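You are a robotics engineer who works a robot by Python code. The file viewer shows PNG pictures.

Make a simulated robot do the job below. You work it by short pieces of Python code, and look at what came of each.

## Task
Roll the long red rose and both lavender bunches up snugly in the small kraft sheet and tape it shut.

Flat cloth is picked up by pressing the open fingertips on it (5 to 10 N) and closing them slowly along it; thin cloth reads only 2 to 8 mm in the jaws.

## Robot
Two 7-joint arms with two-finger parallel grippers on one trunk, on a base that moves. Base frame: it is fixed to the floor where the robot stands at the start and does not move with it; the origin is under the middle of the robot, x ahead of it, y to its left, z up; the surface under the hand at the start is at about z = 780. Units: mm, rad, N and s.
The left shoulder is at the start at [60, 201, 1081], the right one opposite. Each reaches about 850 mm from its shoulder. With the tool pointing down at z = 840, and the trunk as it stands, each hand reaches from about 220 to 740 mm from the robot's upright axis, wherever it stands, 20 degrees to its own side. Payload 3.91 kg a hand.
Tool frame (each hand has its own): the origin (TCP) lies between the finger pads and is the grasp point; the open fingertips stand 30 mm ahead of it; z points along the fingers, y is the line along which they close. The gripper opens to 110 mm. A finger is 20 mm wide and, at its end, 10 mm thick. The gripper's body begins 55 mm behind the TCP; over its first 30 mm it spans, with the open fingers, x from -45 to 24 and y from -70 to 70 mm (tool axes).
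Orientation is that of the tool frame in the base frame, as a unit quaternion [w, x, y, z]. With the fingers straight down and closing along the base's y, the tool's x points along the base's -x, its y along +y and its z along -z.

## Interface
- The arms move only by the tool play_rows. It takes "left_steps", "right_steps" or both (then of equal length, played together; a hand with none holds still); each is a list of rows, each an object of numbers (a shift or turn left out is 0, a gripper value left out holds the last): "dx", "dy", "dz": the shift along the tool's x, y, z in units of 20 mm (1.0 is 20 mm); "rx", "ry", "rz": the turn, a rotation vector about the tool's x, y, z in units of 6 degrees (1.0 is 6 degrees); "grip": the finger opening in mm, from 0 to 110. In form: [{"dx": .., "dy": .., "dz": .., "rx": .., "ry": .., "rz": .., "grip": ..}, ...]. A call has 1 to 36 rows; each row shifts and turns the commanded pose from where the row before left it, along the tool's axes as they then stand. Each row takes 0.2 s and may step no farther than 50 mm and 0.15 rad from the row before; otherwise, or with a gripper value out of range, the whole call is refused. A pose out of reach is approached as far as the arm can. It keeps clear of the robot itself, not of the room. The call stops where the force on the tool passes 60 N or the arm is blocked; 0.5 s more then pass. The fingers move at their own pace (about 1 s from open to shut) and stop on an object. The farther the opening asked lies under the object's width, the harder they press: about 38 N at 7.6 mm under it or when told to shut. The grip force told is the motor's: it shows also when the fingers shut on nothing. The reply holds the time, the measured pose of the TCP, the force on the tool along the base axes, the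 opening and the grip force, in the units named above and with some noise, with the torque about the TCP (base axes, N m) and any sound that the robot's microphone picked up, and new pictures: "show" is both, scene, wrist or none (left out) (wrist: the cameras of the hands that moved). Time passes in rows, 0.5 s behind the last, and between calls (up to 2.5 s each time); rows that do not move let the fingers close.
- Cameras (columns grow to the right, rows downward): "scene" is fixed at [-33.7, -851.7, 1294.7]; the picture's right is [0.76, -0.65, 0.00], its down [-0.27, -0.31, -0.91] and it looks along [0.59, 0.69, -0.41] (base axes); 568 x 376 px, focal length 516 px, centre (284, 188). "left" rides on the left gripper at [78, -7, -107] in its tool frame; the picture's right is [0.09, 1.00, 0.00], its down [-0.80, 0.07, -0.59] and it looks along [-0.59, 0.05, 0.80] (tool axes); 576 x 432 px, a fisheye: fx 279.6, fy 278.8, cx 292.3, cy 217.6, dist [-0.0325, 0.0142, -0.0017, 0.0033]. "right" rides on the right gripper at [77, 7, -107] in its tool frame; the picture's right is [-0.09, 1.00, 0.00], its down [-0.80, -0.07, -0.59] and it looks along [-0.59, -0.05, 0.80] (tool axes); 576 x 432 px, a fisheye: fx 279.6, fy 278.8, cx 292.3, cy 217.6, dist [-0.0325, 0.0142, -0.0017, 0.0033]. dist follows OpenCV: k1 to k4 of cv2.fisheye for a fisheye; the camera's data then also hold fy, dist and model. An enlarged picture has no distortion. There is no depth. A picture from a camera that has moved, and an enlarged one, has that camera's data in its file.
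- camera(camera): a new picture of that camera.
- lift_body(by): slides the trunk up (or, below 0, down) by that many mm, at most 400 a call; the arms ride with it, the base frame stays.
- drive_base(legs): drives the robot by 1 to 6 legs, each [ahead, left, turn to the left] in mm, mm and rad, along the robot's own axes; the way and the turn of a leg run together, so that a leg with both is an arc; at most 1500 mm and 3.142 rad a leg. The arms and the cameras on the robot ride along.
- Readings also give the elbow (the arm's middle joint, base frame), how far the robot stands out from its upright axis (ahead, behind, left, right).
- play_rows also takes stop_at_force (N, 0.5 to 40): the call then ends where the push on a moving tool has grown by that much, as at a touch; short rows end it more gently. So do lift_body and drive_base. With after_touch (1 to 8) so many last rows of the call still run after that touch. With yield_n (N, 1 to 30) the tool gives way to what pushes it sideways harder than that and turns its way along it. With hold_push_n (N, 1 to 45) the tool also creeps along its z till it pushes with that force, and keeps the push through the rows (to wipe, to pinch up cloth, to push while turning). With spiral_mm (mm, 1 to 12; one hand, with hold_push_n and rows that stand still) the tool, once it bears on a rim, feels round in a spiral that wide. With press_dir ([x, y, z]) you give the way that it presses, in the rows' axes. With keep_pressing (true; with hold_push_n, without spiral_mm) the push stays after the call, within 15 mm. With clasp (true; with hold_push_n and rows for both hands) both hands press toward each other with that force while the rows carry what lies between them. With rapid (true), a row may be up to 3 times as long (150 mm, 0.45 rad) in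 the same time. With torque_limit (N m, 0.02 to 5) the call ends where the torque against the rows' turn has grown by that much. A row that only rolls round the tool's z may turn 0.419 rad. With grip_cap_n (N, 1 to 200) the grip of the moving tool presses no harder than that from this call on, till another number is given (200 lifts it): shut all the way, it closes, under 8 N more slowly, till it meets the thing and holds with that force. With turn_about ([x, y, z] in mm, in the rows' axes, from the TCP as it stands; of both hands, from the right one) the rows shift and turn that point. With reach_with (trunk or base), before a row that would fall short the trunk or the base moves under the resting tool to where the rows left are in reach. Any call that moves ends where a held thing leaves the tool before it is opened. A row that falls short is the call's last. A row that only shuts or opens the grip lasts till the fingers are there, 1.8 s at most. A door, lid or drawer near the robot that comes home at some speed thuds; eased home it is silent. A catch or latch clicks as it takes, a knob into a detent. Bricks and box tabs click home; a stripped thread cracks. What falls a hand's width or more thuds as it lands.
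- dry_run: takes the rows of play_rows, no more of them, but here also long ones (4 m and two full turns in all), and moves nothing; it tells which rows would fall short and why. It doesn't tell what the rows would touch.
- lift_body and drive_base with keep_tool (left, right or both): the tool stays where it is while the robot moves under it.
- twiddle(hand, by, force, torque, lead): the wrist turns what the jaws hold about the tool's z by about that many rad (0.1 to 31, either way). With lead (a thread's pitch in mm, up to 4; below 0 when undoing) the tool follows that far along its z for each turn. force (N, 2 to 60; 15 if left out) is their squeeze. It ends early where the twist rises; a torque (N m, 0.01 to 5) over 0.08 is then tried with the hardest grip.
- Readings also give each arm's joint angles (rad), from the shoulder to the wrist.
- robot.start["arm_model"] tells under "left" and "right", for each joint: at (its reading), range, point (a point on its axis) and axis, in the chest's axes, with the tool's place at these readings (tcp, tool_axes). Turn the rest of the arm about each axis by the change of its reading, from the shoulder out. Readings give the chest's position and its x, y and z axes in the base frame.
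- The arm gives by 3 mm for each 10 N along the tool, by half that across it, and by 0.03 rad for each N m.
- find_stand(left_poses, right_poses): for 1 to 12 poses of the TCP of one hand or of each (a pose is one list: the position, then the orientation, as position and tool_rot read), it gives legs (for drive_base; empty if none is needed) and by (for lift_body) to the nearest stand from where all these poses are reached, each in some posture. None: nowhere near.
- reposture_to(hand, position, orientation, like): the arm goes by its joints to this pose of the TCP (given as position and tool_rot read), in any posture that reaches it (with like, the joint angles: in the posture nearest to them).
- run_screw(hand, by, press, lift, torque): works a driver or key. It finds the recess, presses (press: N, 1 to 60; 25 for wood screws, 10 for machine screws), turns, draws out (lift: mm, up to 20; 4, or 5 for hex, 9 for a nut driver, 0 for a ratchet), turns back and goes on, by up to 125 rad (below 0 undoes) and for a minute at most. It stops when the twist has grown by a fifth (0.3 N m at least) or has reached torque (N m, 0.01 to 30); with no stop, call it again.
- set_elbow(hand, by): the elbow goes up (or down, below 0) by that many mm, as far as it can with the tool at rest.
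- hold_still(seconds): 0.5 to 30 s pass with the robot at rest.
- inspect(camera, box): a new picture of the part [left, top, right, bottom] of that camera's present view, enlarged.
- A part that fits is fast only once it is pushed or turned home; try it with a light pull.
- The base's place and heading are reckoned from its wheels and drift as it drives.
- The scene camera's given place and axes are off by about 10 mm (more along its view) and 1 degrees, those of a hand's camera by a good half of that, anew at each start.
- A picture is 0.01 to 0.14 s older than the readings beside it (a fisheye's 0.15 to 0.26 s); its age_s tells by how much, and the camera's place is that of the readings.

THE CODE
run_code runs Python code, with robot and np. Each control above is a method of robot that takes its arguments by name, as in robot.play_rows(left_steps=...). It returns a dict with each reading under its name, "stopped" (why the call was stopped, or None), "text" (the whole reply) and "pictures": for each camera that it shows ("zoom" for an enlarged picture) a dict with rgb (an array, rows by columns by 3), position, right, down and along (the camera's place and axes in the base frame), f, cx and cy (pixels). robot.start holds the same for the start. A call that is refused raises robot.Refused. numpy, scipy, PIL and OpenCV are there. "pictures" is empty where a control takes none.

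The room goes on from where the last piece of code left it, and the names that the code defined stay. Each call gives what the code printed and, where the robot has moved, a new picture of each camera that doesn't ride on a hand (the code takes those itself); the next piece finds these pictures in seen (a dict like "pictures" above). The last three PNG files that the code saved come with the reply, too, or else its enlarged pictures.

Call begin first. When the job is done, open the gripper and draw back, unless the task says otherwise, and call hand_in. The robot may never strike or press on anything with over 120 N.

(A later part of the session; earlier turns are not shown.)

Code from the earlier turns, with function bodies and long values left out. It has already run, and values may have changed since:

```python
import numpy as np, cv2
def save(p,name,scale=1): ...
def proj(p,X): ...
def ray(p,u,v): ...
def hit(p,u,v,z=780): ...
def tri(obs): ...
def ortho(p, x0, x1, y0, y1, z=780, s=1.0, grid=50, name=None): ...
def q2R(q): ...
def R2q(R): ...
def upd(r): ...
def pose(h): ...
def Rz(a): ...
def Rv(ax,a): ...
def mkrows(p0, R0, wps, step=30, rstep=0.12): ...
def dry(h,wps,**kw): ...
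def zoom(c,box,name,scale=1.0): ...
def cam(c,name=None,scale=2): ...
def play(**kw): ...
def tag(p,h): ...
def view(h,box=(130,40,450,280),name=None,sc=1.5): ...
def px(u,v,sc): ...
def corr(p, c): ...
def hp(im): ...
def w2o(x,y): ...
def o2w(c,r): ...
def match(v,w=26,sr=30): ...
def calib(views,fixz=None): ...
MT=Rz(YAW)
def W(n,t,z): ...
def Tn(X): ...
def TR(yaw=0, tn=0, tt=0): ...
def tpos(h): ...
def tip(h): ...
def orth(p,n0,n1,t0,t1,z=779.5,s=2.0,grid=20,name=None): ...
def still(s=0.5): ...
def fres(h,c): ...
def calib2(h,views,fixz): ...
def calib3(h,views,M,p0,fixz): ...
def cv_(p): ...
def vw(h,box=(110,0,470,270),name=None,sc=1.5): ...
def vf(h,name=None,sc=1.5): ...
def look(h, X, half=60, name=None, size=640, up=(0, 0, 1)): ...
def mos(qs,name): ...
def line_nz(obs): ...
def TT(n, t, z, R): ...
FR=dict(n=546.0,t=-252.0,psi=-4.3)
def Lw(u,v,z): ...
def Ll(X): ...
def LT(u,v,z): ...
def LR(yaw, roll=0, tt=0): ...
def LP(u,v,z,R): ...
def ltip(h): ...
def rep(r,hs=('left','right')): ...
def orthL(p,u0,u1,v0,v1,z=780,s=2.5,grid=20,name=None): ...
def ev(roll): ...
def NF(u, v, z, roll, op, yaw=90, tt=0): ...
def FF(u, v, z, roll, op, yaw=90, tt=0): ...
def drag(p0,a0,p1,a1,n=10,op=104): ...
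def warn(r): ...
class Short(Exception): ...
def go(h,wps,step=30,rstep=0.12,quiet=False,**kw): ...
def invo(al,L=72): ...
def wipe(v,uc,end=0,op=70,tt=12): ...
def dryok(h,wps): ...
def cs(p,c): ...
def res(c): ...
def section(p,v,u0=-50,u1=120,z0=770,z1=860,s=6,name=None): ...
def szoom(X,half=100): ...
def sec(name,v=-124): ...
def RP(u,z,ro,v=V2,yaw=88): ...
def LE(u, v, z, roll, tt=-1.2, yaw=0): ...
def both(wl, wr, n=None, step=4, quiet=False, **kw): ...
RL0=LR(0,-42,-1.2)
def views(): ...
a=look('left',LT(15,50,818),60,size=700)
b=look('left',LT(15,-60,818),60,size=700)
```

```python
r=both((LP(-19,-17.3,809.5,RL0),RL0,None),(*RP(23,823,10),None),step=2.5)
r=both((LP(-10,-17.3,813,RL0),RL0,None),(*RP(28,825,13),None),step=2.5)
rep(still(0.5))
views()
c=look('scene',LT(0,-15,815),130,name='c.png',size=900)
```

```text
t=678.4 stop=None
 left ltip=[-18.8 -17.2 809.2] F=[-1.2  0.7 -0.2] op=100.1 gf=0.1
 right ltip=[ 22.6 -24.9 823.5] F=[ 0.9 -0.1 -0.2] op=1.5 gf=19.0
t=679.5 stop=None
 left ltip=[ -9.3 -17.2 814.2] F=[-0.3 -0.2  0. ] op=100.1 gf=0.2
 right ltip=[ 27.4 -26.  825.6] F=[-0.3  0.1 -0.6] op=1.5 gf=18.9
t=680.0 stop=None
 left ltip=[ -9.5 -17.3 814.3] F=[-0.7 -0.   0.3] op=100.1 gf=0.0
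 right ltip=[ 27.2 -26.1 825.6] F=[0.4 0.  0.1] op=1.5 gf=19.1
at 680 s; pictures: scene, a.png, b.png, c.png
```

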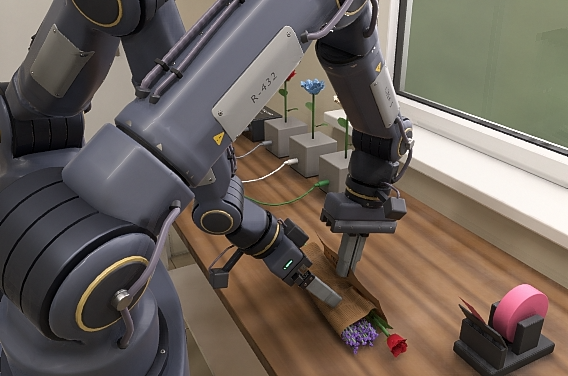

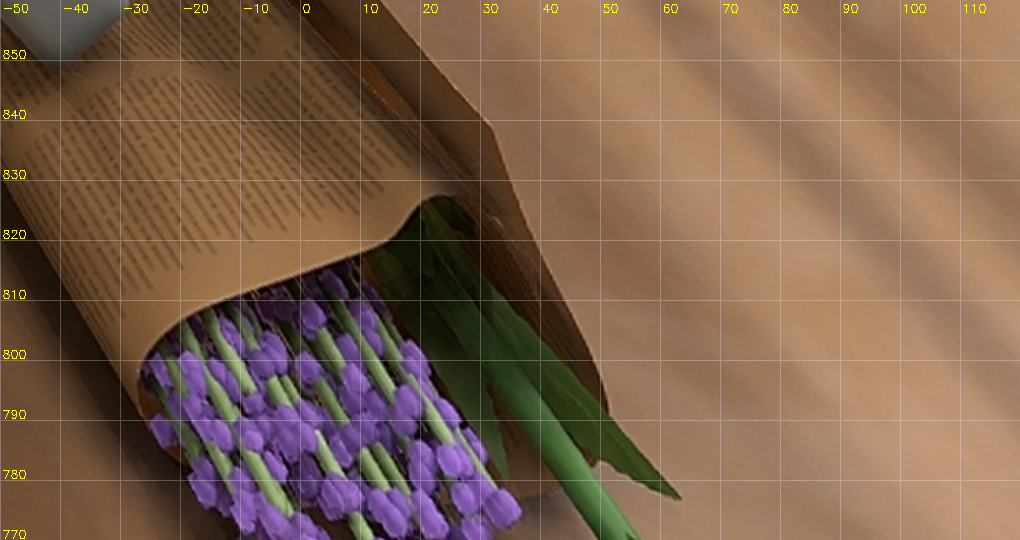

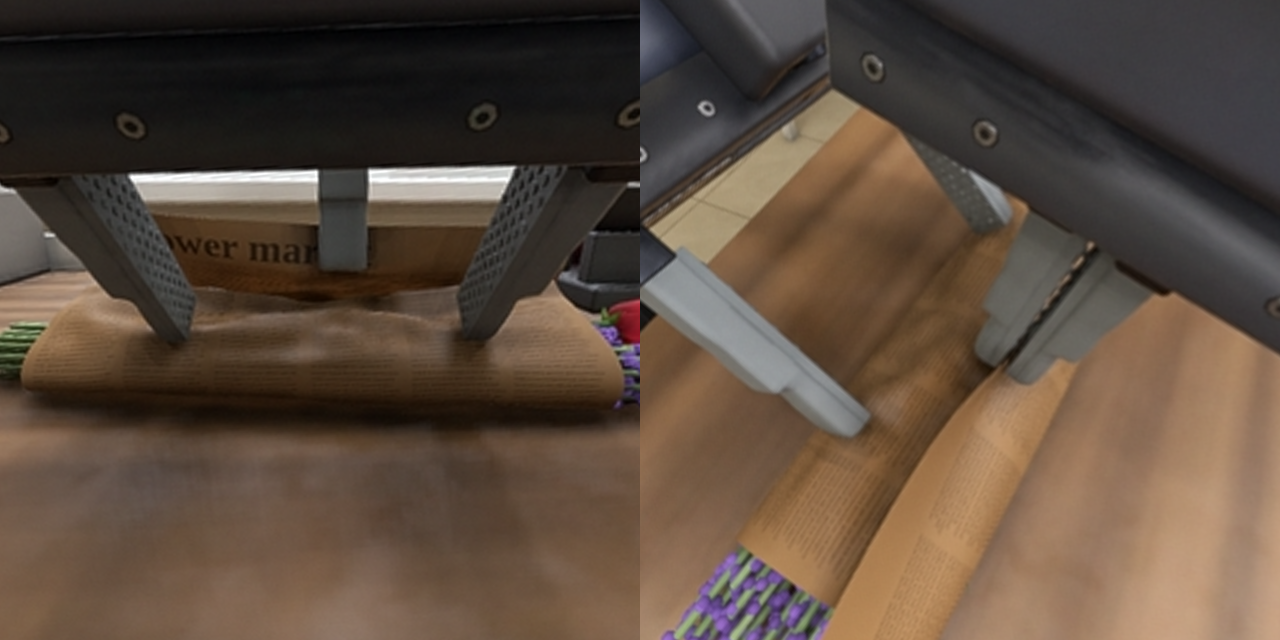

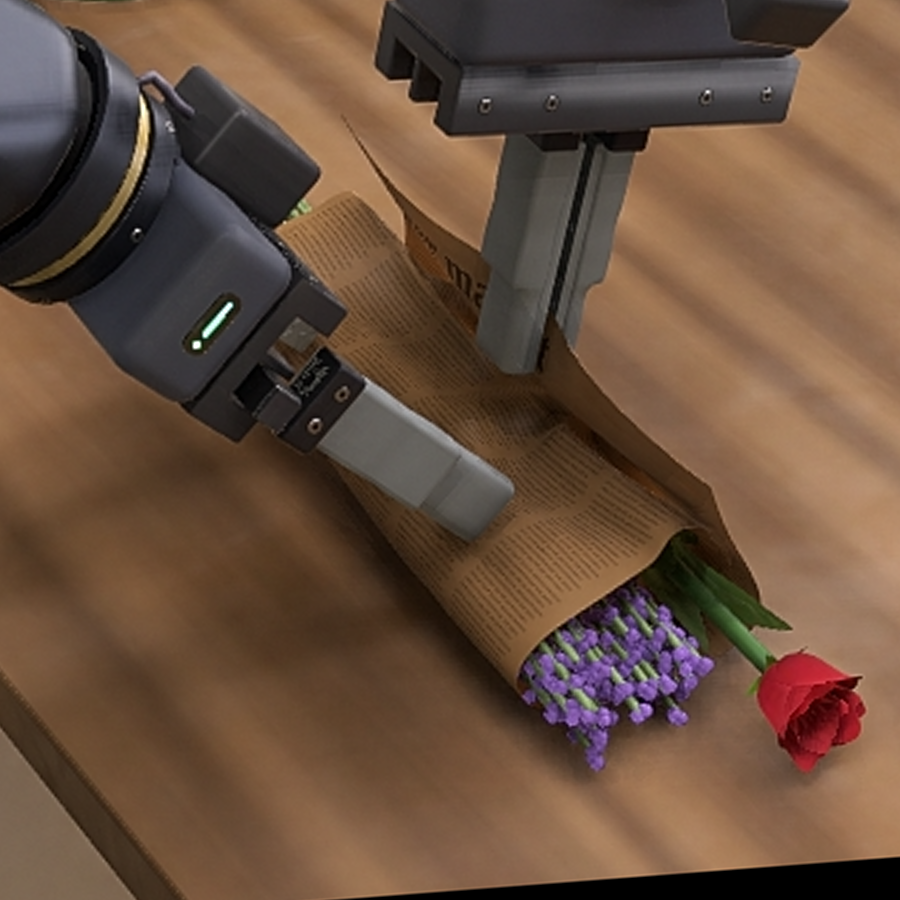

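```python
r=both((LP(0,-17.3,813.5,RL0),RL0,None),(*RP(29,825,19),None),step=2.5)
r=both((LP(14,-17.3,813.5,RL0),RL0,None),(*RP(30,825,24),None),step=2.5)
rep(still(0.5))
views()
c=look('scene',LT(0,-15,815),130,name='c.png',size=900)
```

```text
t=681.6 stop=None
 left ltip=[  0.8 -17.9 814.8] F=[-0.4  0.3 -0.2] op=100.1 gf=0.0
 right ltip=[ 29.6 -24.5 824.9] F=[ 1.5 -0.3 -0.1] op=1.5 gf=18.7
t=683.2 stop=None
 left ltip=[ 12.4 -17.5 812. ] F=[0.3 0.5 0.3] op=100.1 gf=0.2
 right ltip=[ 30.2 -25.6 825.3] F=[ 0.3 -0.9 -0.4] op=1.5 gf=19.1
t=683.7 stop=None
 left ltip=[ 12.3 -17.5 812. ] F=[-0.5 -0.1  0.7] op=100.1 gf=0.0
 right ltip=[ 30.2 -25.8 825.2] F=[-0.   0.1  0.2] op=1.5 gf=18.7
at 685 s; pictures: scene, a.png, b.png, c.png
```

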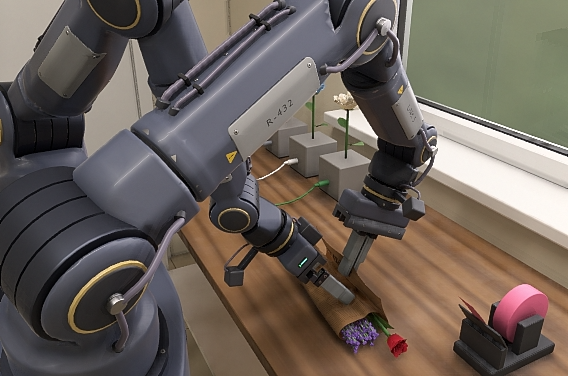

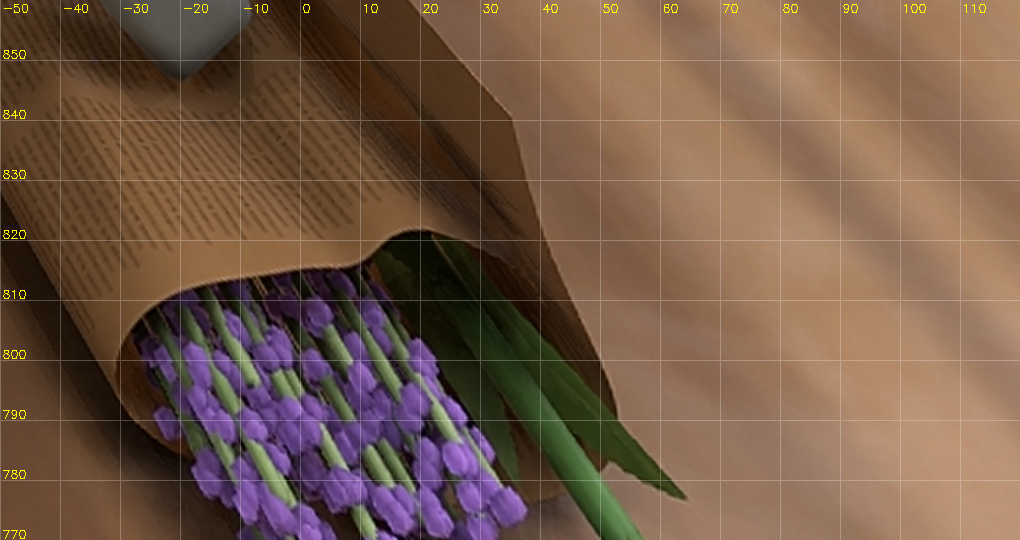

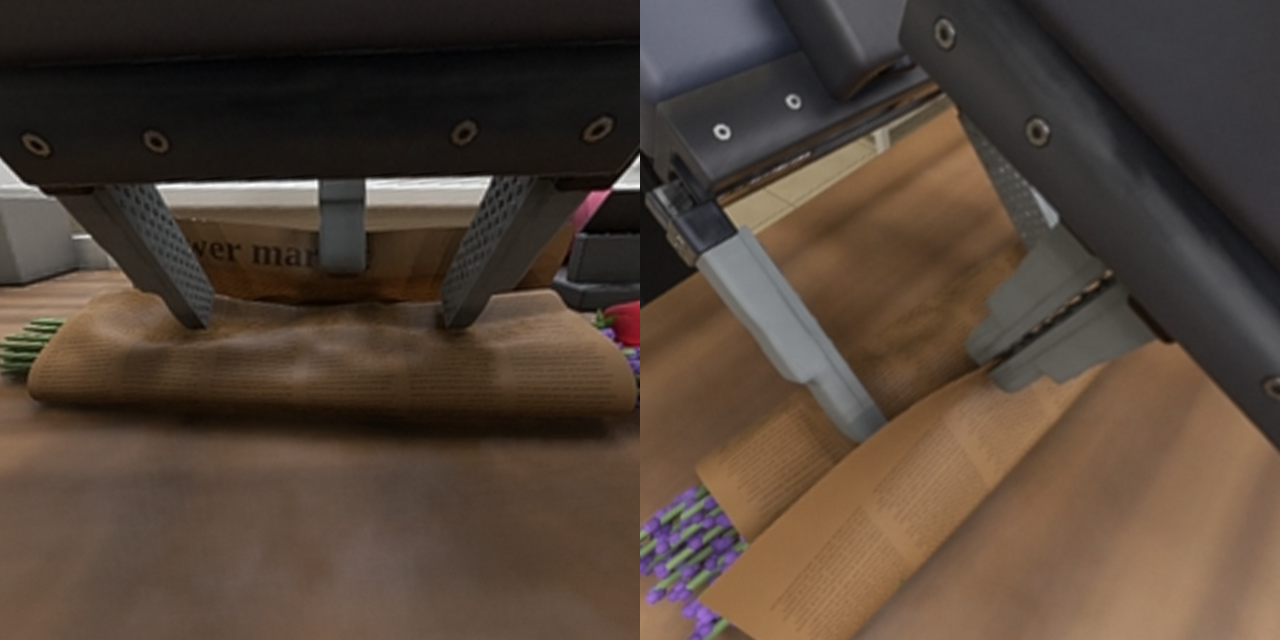

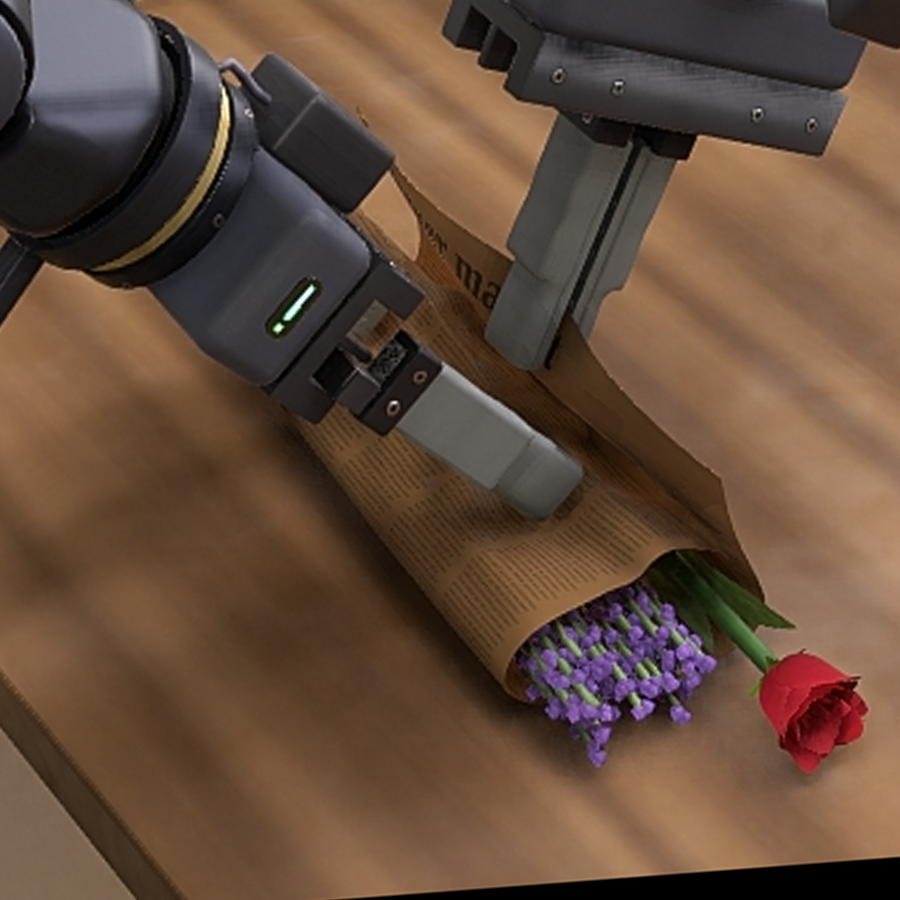

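```python
r=both((LP(13,-17.3,810.8,RL0),RL0,None),(*RP(33,826,26),None),n=3)
rep(still(0.5))
r=both((LP(26,-17.3,810.8,RL0),RL0,None),(*RP(36,826,30),None),step=2)
rep(still(0.5))
views()
c=look('scene',LT(0,-15,815),130,name='c.png',size=900)
```

```text
t=688.5 stop=None
 left ltip=[ 12.5 -16.8 811.7] F=[ 0.6 -0.2 -0.1] op=100.1 gf=0.0
 right ltip=[ 32.8 -25.7 824.8] F=[ 0.4  0.1 -0.5] op=1.5 gf=18.7
t=689.0 stop=None
 left ltip=[ 12.5 -16.8 811.7] F=[-0.4 -0.   0. ] op=100.1 gf=0.0
 right ltip=[ 32.9 -25.7 824.9] F=[ 0.2  0.  -0.6] op=1.5 gf=18.2
t=690.9 stop=None
 left ltip=[ 26.9 -18.1 810.8] F=[-0.2  1.   0.1] op=100.1 gf=0.0
 right ltip=[ 36.8 -24.1 825.4] F=[ 0.4 -0.1 -0.1] op=1.5 gf=18.9
t=691.4 stop=None
 left ltip=[ 26.7 -18.  810.4] F=[-0.8 -0.1  0.3] op=100.0 gf=0.0
 right ltip=[ 36.7 -24.  825.3] F=[ 0.4 -0.1 -0. ] op=1.5 gf=19.6
at 691 s; pictures: scene, a.png, b.png, c.png
```

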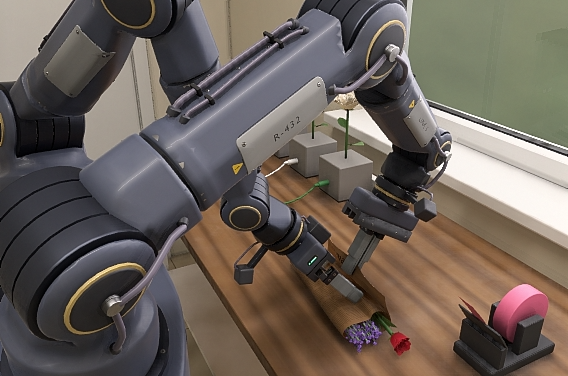

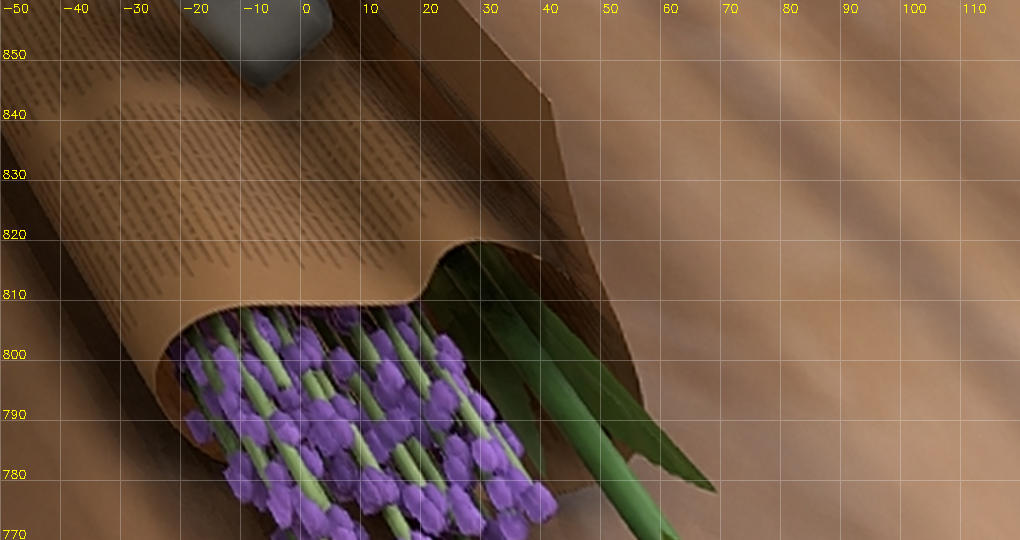

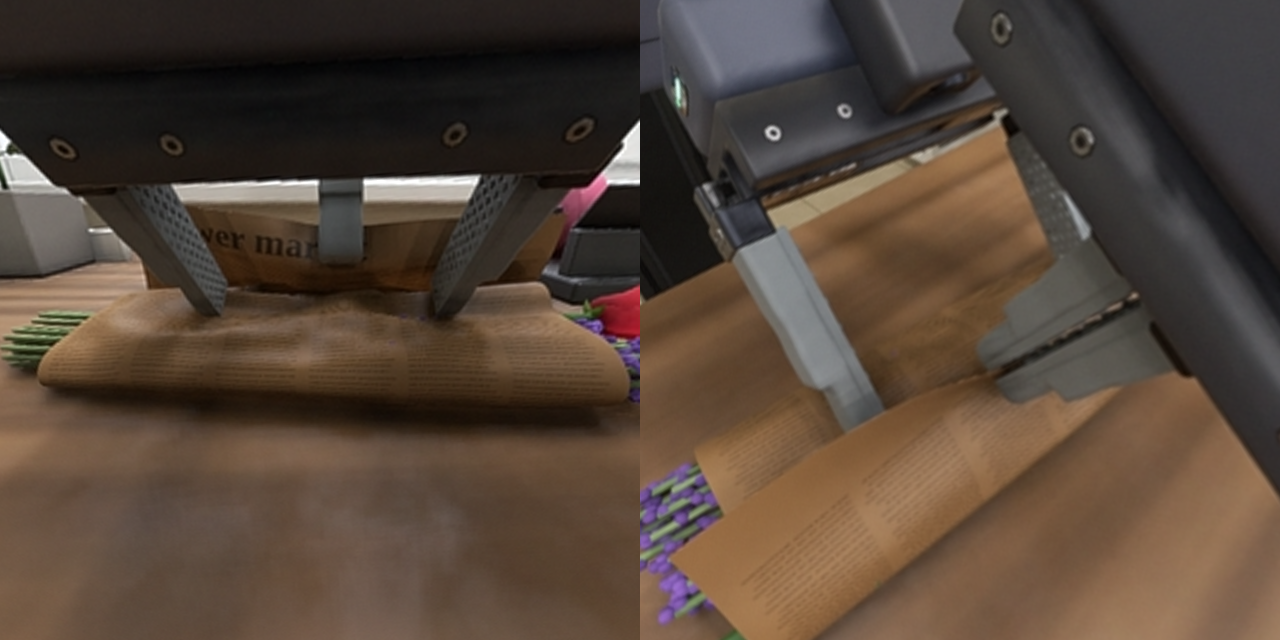

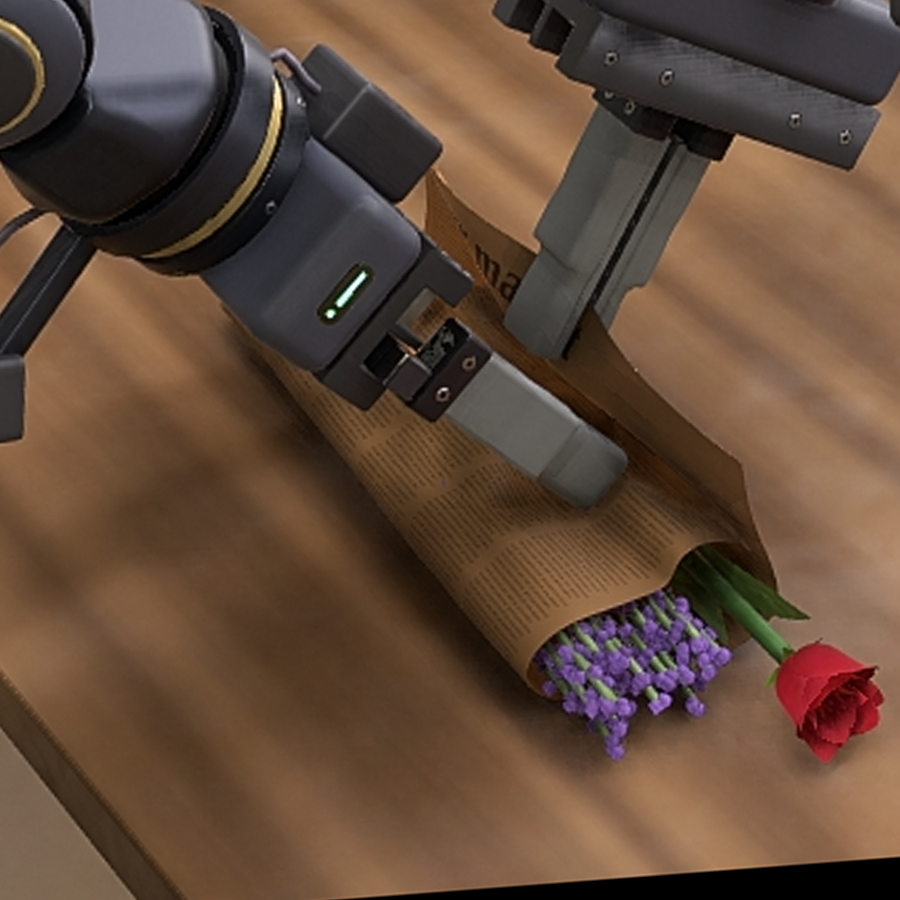

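```python
def LT_(u,z,R=None,v=-17.3): 
    R=RL0 if R is None else R
    return LP(u,v,z,R),R,None
r=go('left',[(*LT_(26.5,808.8),3)],quiet=True); rep(still(0.8))
print(dryok('right',[(*RP(64,826,30),None,8)]))
r=go('right',[(*RP(50,827.5,30),None,5),(*RP(64,826,30),None,5)],quiet=True); rep(still(0.5))
views()
c=look('scene',LT(20,-15,815),130,name='c.png',size=900)
```

```text
t=693.1 stop=None
 left ltip=[ 27.3 -17.9 810.3] F=[-1.  -0.5  4.2] op=100.1 gf=0.0
 right ltip=[ 36.7 -24.  825.8] F=[ 0.2 -0.2 -0.2] op=1.5 gf=18.7
True
t=695.9 stop=None
 left ltip=[ 27.4 -17.9 810.4] F=[-0.4 -0.7  3.9] op=100.1 gf=0.7
 right ltip=[ 63.7 -24.3 825.9] F=[0.1 0.3 0.2] op=1.5 gf=19.1
at 696 s; pictures: scene, a.png, b.png, c.png
```

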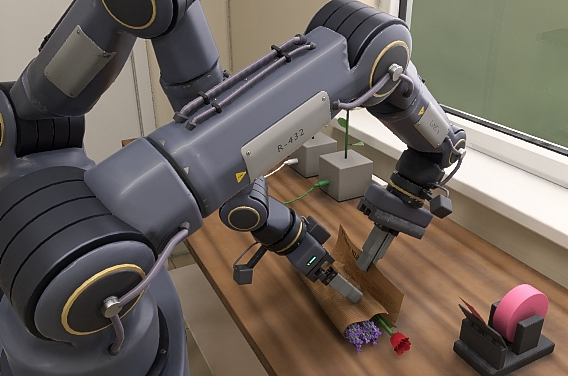

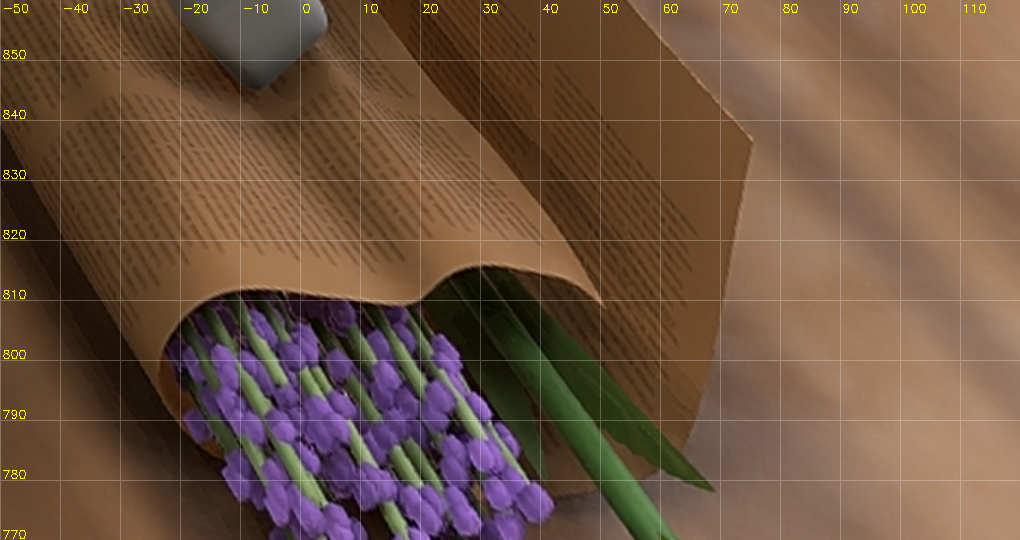

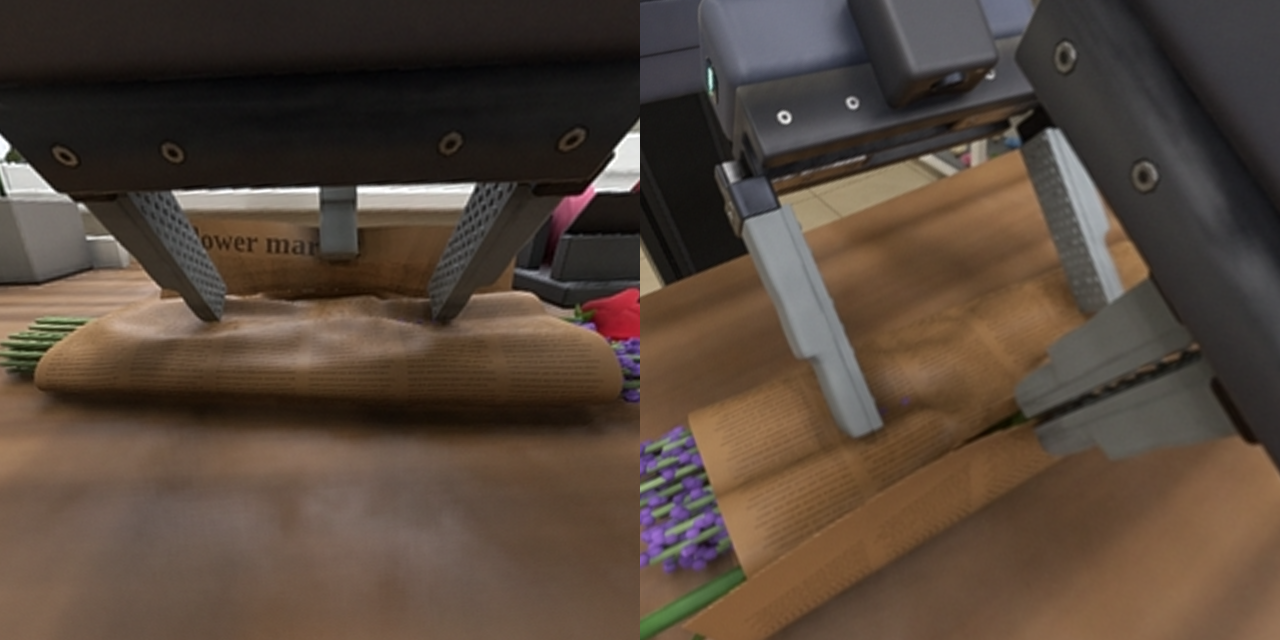

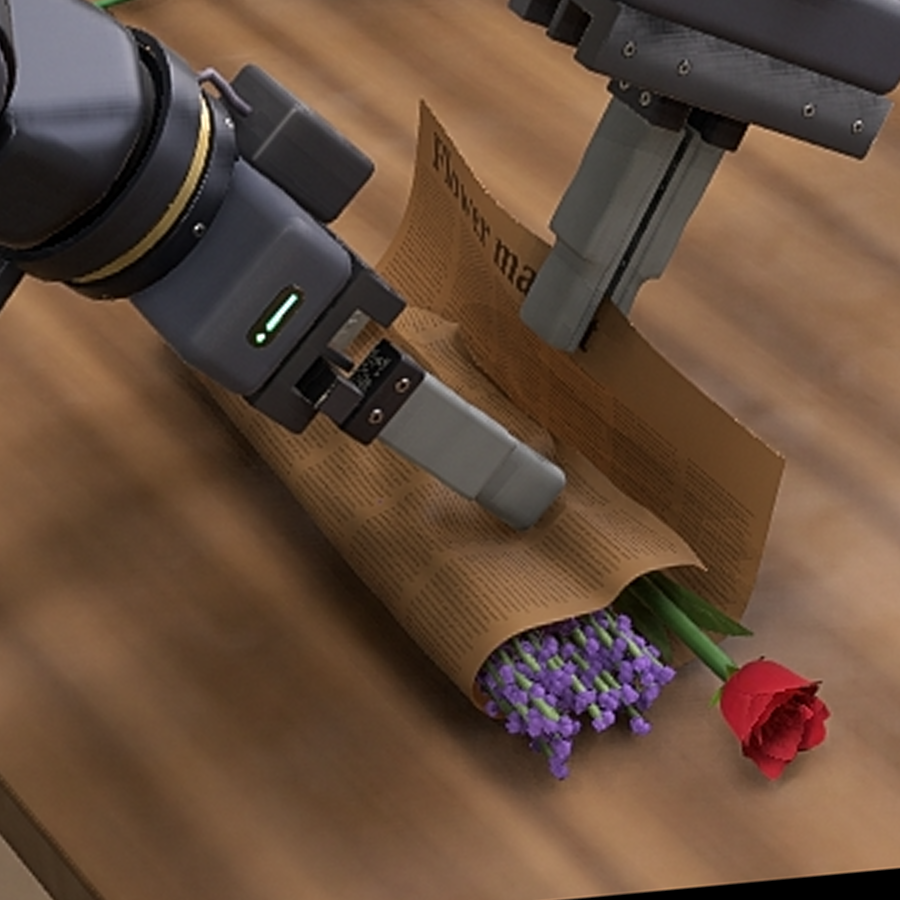

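```python
wp=[(*RP(78,820,33),None,4),(*RP(90,811,36),None,4),(*RP(97,803,38),None,4)]
print(dryok('right',wp))
r=go('right',wp,quiet=True); rep(still(0.5))
sec('a.png')
r=go('left',[(*LT_(27.4,809.9),1),(*LT_(50,809.9),11)],quiet=True); rep(still(0.5))
sec('b.png')
c=look('scene',LT(30,-15,815),130,name='c.png',size=900)
```

```text
True
t=699.1 stop=None
 left ltip=[ 27.5 -17.6 810.3] F=[-0.1 -0.2  4.1] op=100.1 gf=0.5
 right ltip=[ 95.4 -25.7 802.8] F=[-0.2 -0.7  0.1] op=1.5 gf=18.7
t=702.5 stop=None
 left ltip=[ 50.2 -17.  808.5] F=[-0.3 -0.4  1.6] op=100.0 gf=0.1
 right ltip=[ 95.5 -25.4 802.8] F=[ 0.   0.6 -0.1] op=1.5 gf=18.7
at 702 s; pictures: scene, a.png, b.png, c.png
```

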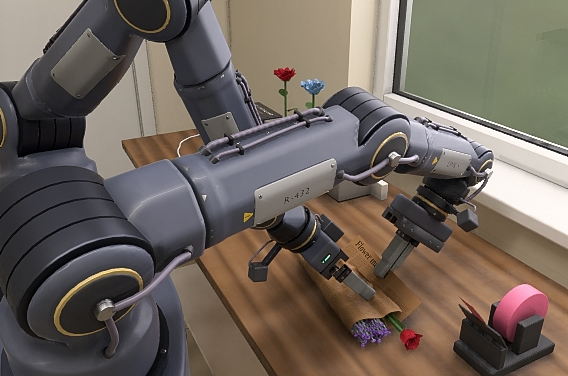

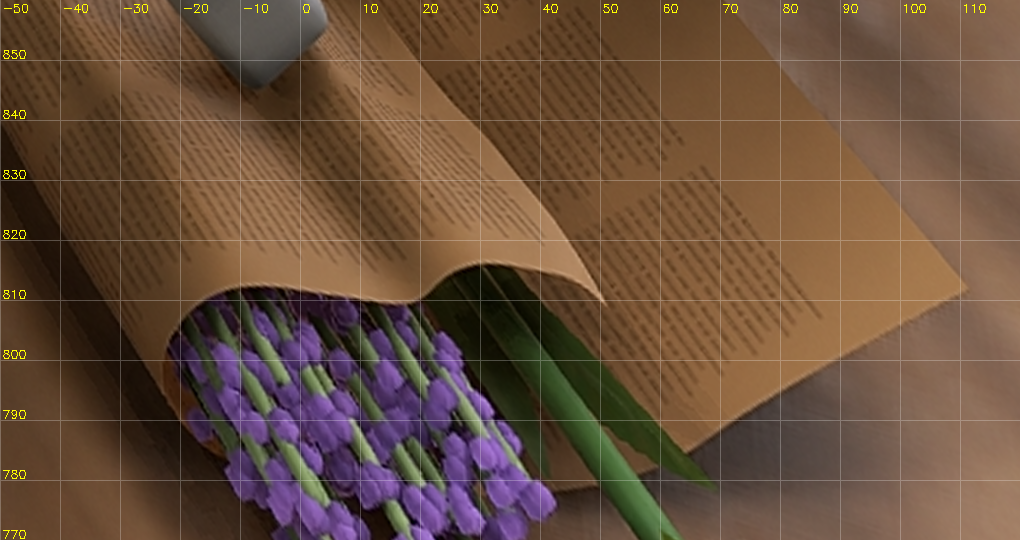

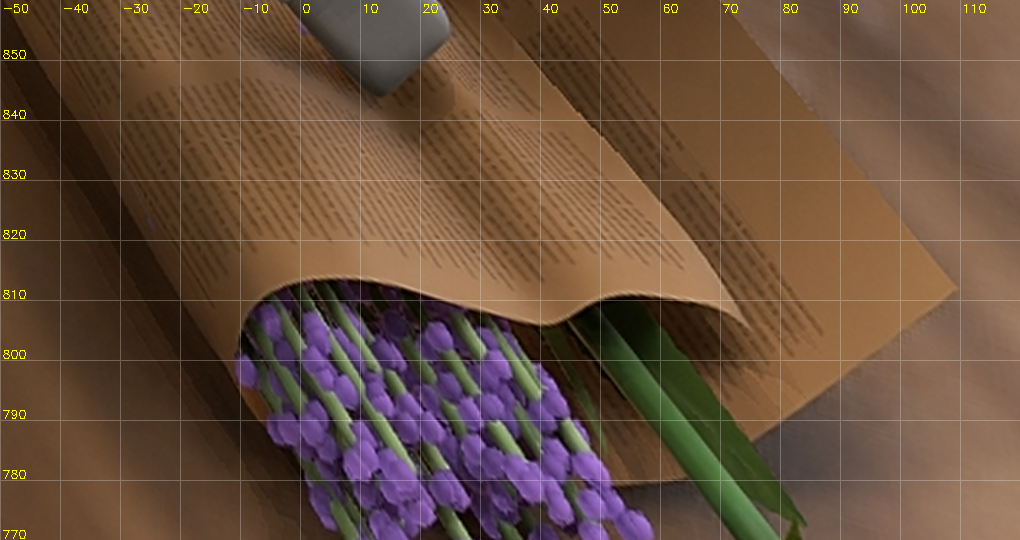

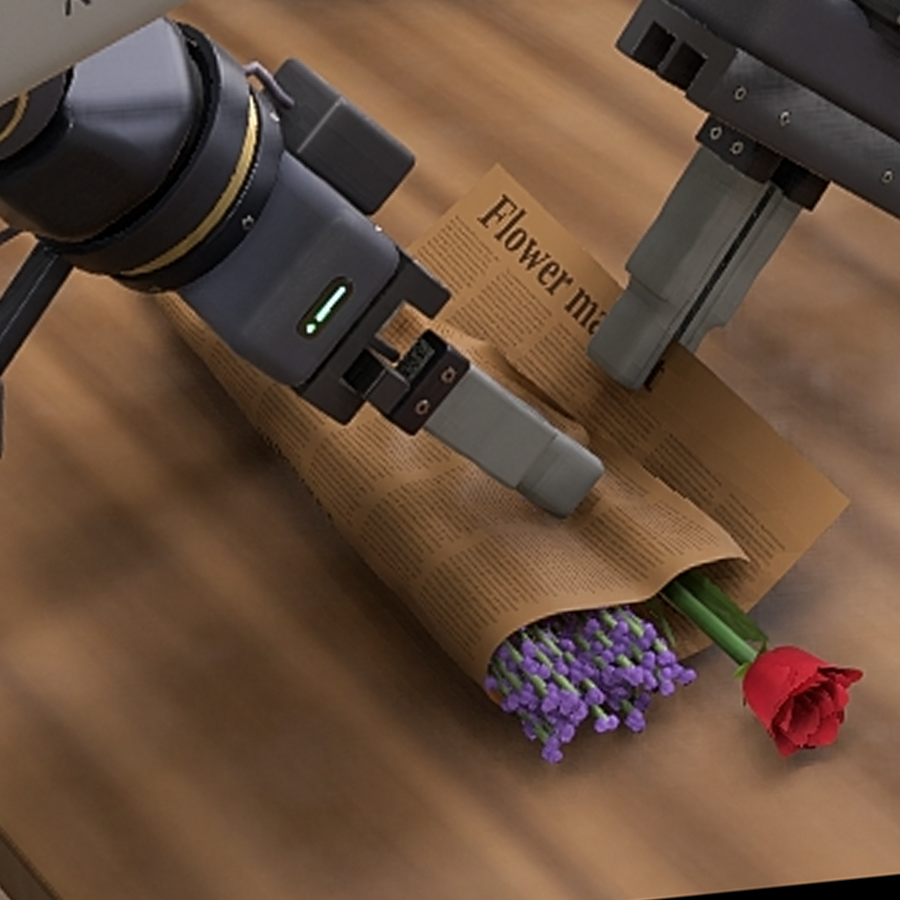

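```python
def LEv(u,z,ro,v=-17.3): return LE(u,v,z,ro)
wp=[(*LEv(44,806,-42),None,2),(*LEv(56,807.5,-36),None,4),(*LEv(67,804.5,-29),None,4),(*LEv(73,798,-25),None,4),(*LEv(75,793,-25),None,3)]
print(dryok('left',wp))
r=go('left',wp[:3],quiet=True); rep(still(0.5)); sec('a.png')
r=go('left',wp[3:],quiet=True); rep(still(0.5)); sec('b.png')
c=look('scene',LT(40,-15,815),130,name='c.png',size=900)
```

```text
True
t=705.9 stop=None
 left ltip=[ 75.4 -18.1 808.8] F=[-0.1 -0.6  3.5] op=100.3 gf=0.6
 right ltip=[ 95.6 -25.3 802.7] F=[ 0.4  0.8 -0.3] op=1.5 gf=18.9
t=708.7 stop=None
 left ltip=[ 85.  -17.3 799.7] F=[ 1.6 -1.1  9.3] op=100.3 gf=0.0
 right ltip=[ 95.3 -25.4 802.3] F=[-1.   0.  -1.6] op=1.5 gf=19.0
at 709 s; pictures: scene, a.png, b.png, c.png
```

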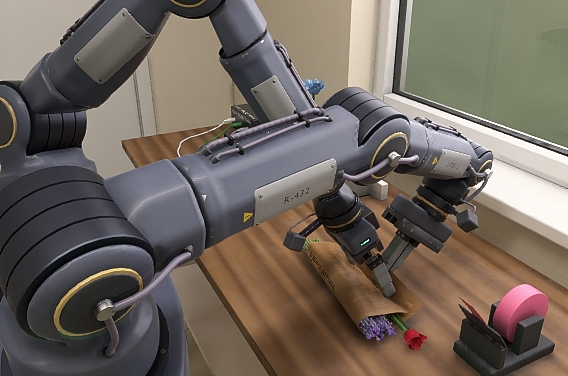

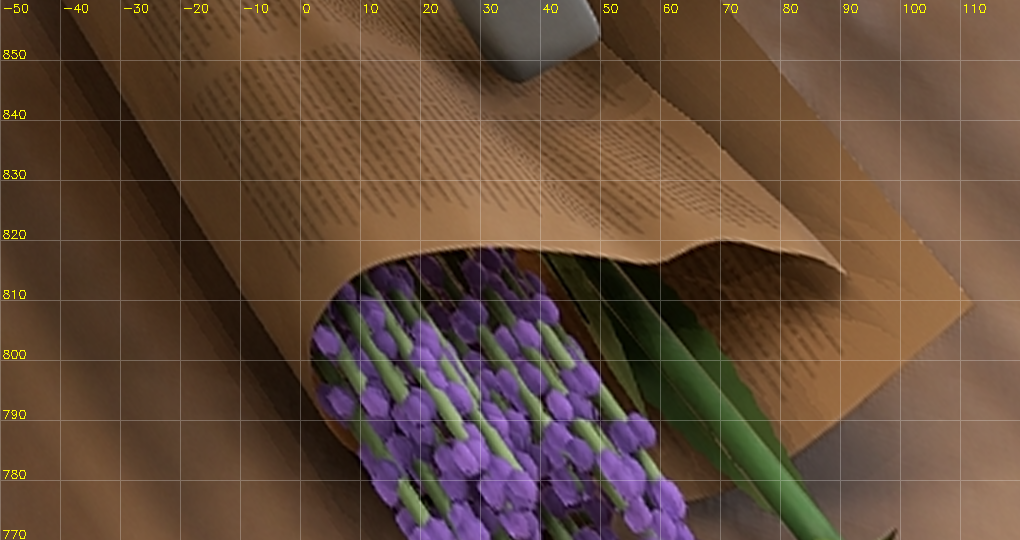

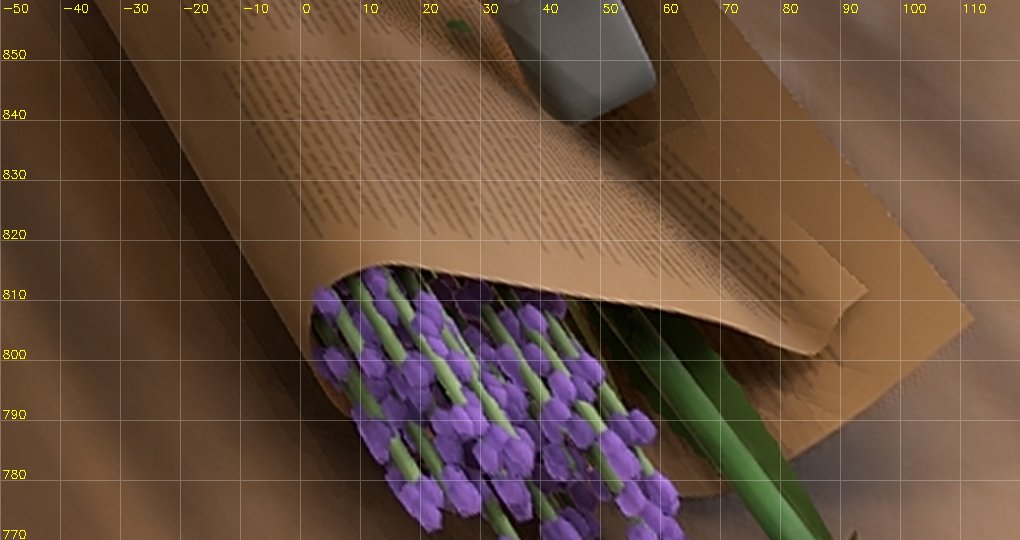

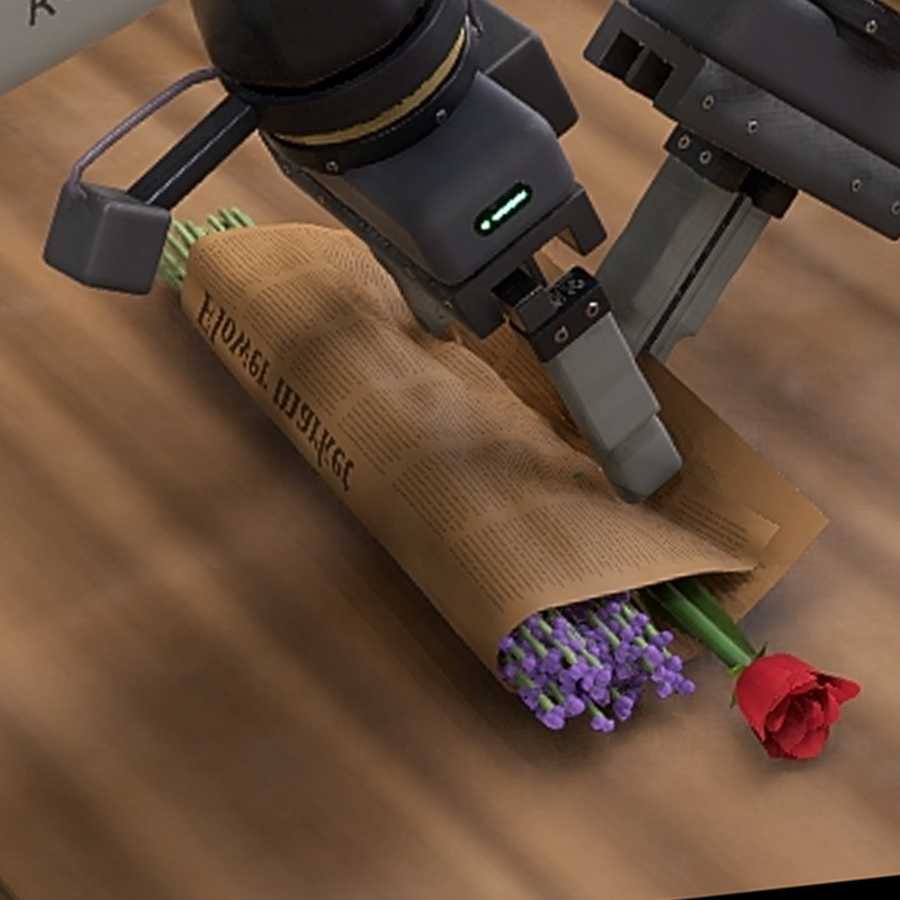

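```python
r=go('left',[(*LEv(76.5,796.5,-25),None,2)],quiet=True); rep(still(0.8))
a=look('scene',LT(60,-100,800),60,size=700); b=look('right',LT(70,-60,800),70,size=700); mos([a,b],'a.png')
a=look('left',LT(50,-15,805),150,size=1000,name='b.png')
sec('c.png')
```

```text
t=710.0 stop=None
 left ltip=[ 85.1 -16.9 799.9] F=[ 1.7 -1.6  8.9] op=100.1 gf=0.3
 right ltip=[ 95.3 -25.4 802.4] F=[-1.   0.4 -1.3] op=1.5 gf=18.7
at 710 s; pictures: scene, a.png, b.png, c.png
```

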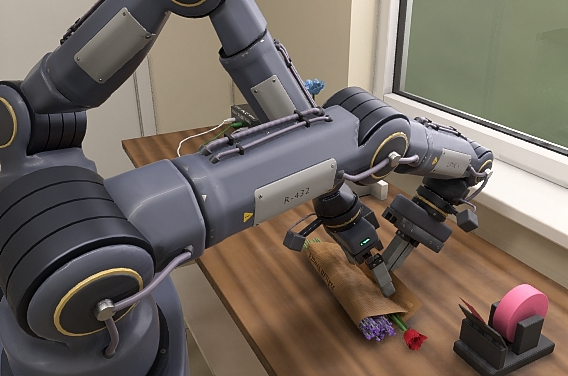

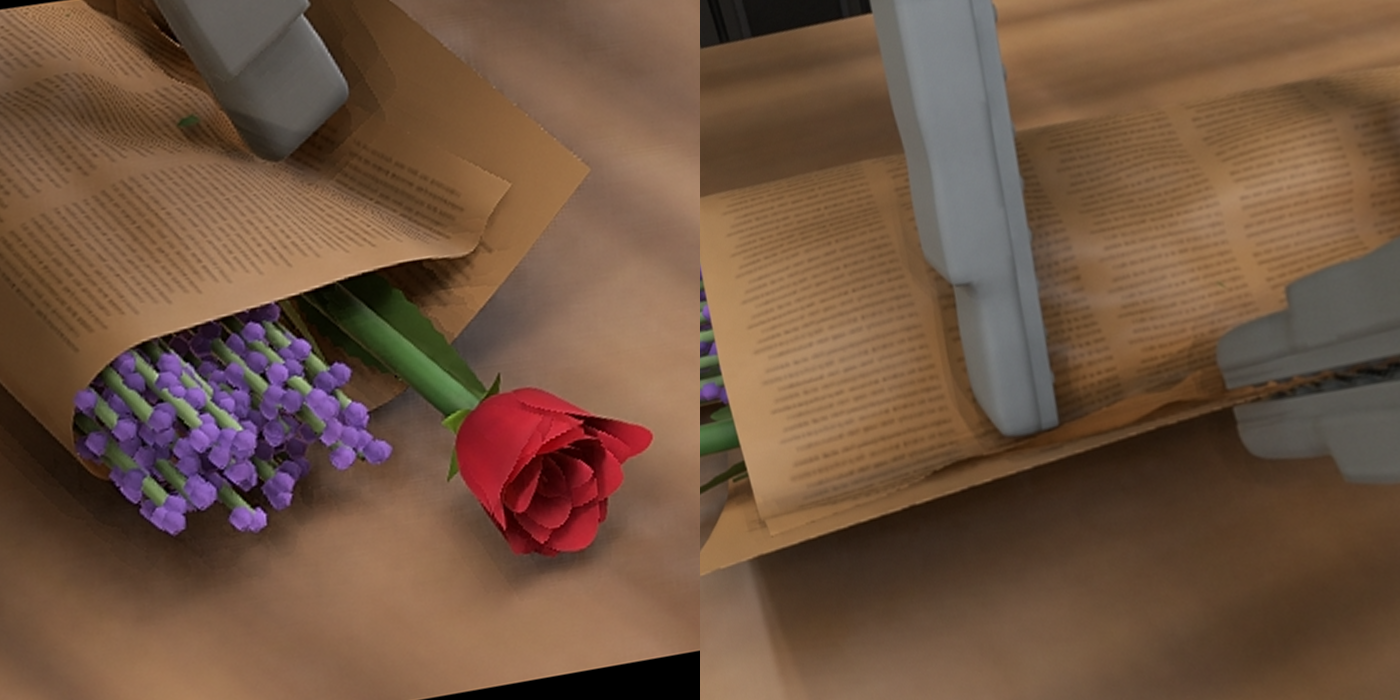

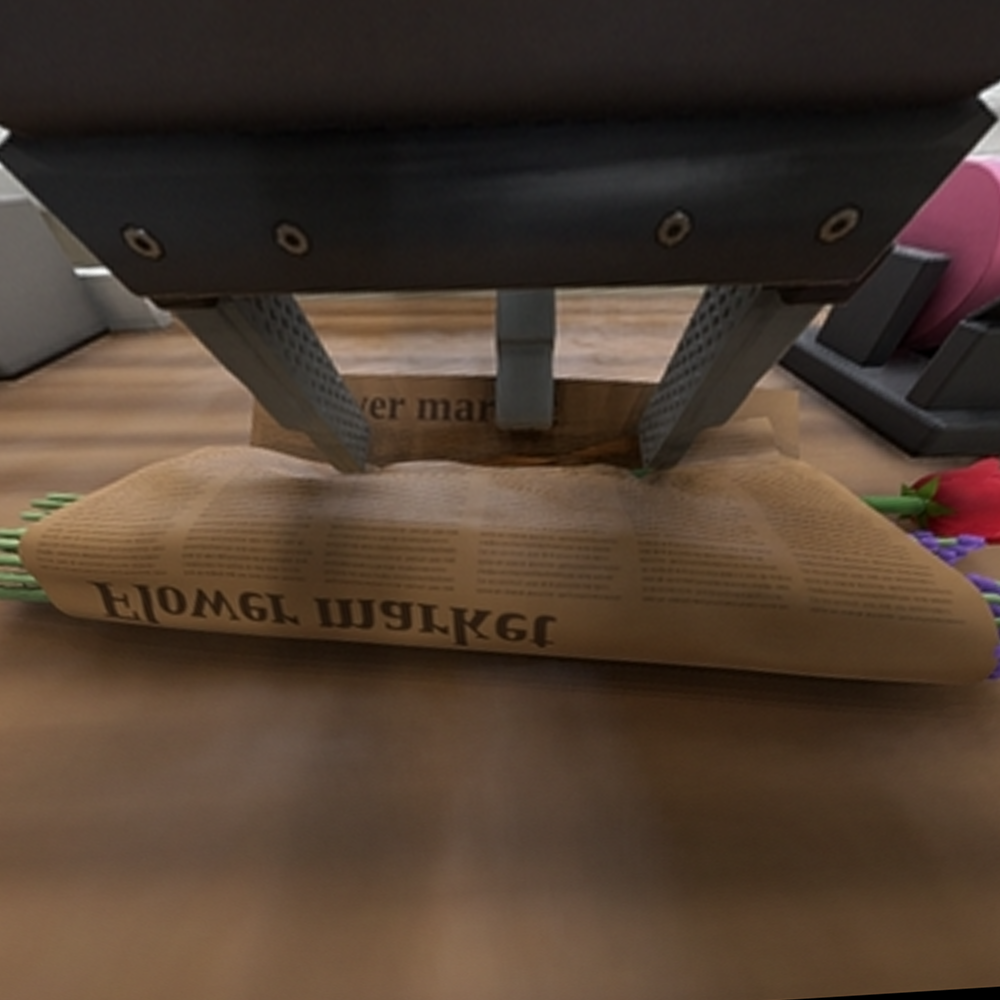

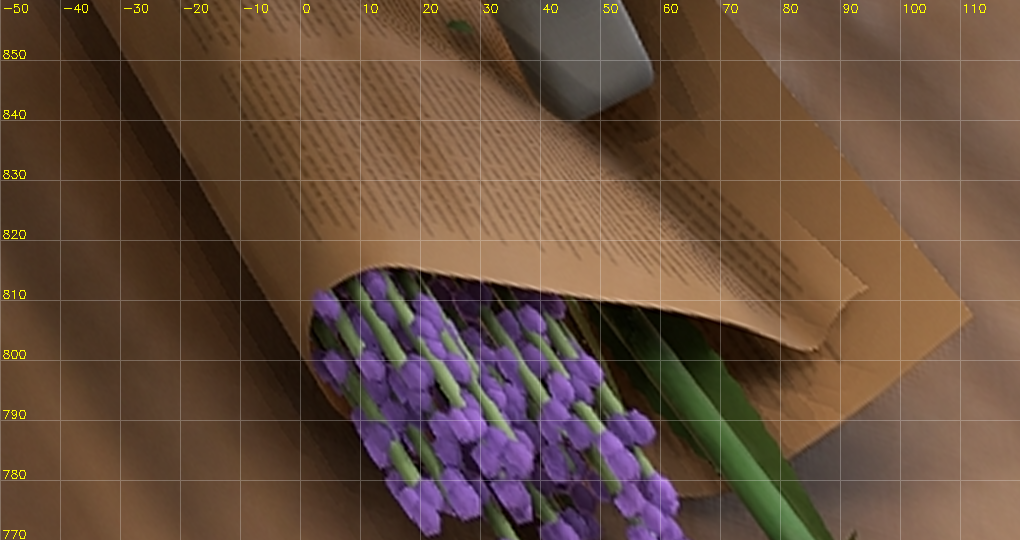

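```python
def rel(h,du=0,dv=0,dz=0,dro=0,n=None,step=2,**kw):
    # shift the fingertip middle and lean about it
    p,R=pose(h); tp=p+R[:,2]*30
    B=MT@Rz(FR['psi'])
    R1=B@Rv([0,1,0],dro)@B.T@R
    tp1=tp+B@np.array([du,dv,dz],float)
    if n is None: n=int(max(1,np.ceil(np.linalg.norm([du,dv,dz])/step),np.ceil(abs(dro)/3)))
    return go(h,[(tp1-R1[:,2]*30,R1,None,n)],quiet=True,**kw)
rel('left',dz=2.2); rep(still(0.8),('left',))
rel('left',du=-6,dro=4,step=1.5); rep(still(0.6))
sec('a.png')
rel('left',du=-6,dro=4,step=1.5); rep(still(0.6))
sec('b.png')
c=look('scene',LT(40,-15,815),130,name='c.png',size=900)
```

```text
t=711.5 stop=None
 left ltip=[ 85.6 -16.5 802.9] F=[ 1.8 -0.1  4.9] op=100.4 gf=0.5
t=713.4 stop=None
 left ltip=[ 80.  -16.9 804.8] F=[ 2.2 -0.5  8.3] op=100.3 gf=0.2
 right ltip=[ 95.4 -25.2 802.7] F=[-0.6  0.8 -0.6] op=1.5 gf=18.3
t=715.1 stop=None
 left ltip=[ 75.4 -16.9 805.3] F=[ 4.  -0.5  9.6] op=100.1 gf=0.5
 right ltip=[ 95.5 -25.3 802.7] F=[-0.6  0.1 -0.7] op=1.5 gf=18.8
at 715 s; pictures: scene, a.png, b.png, c.png
```

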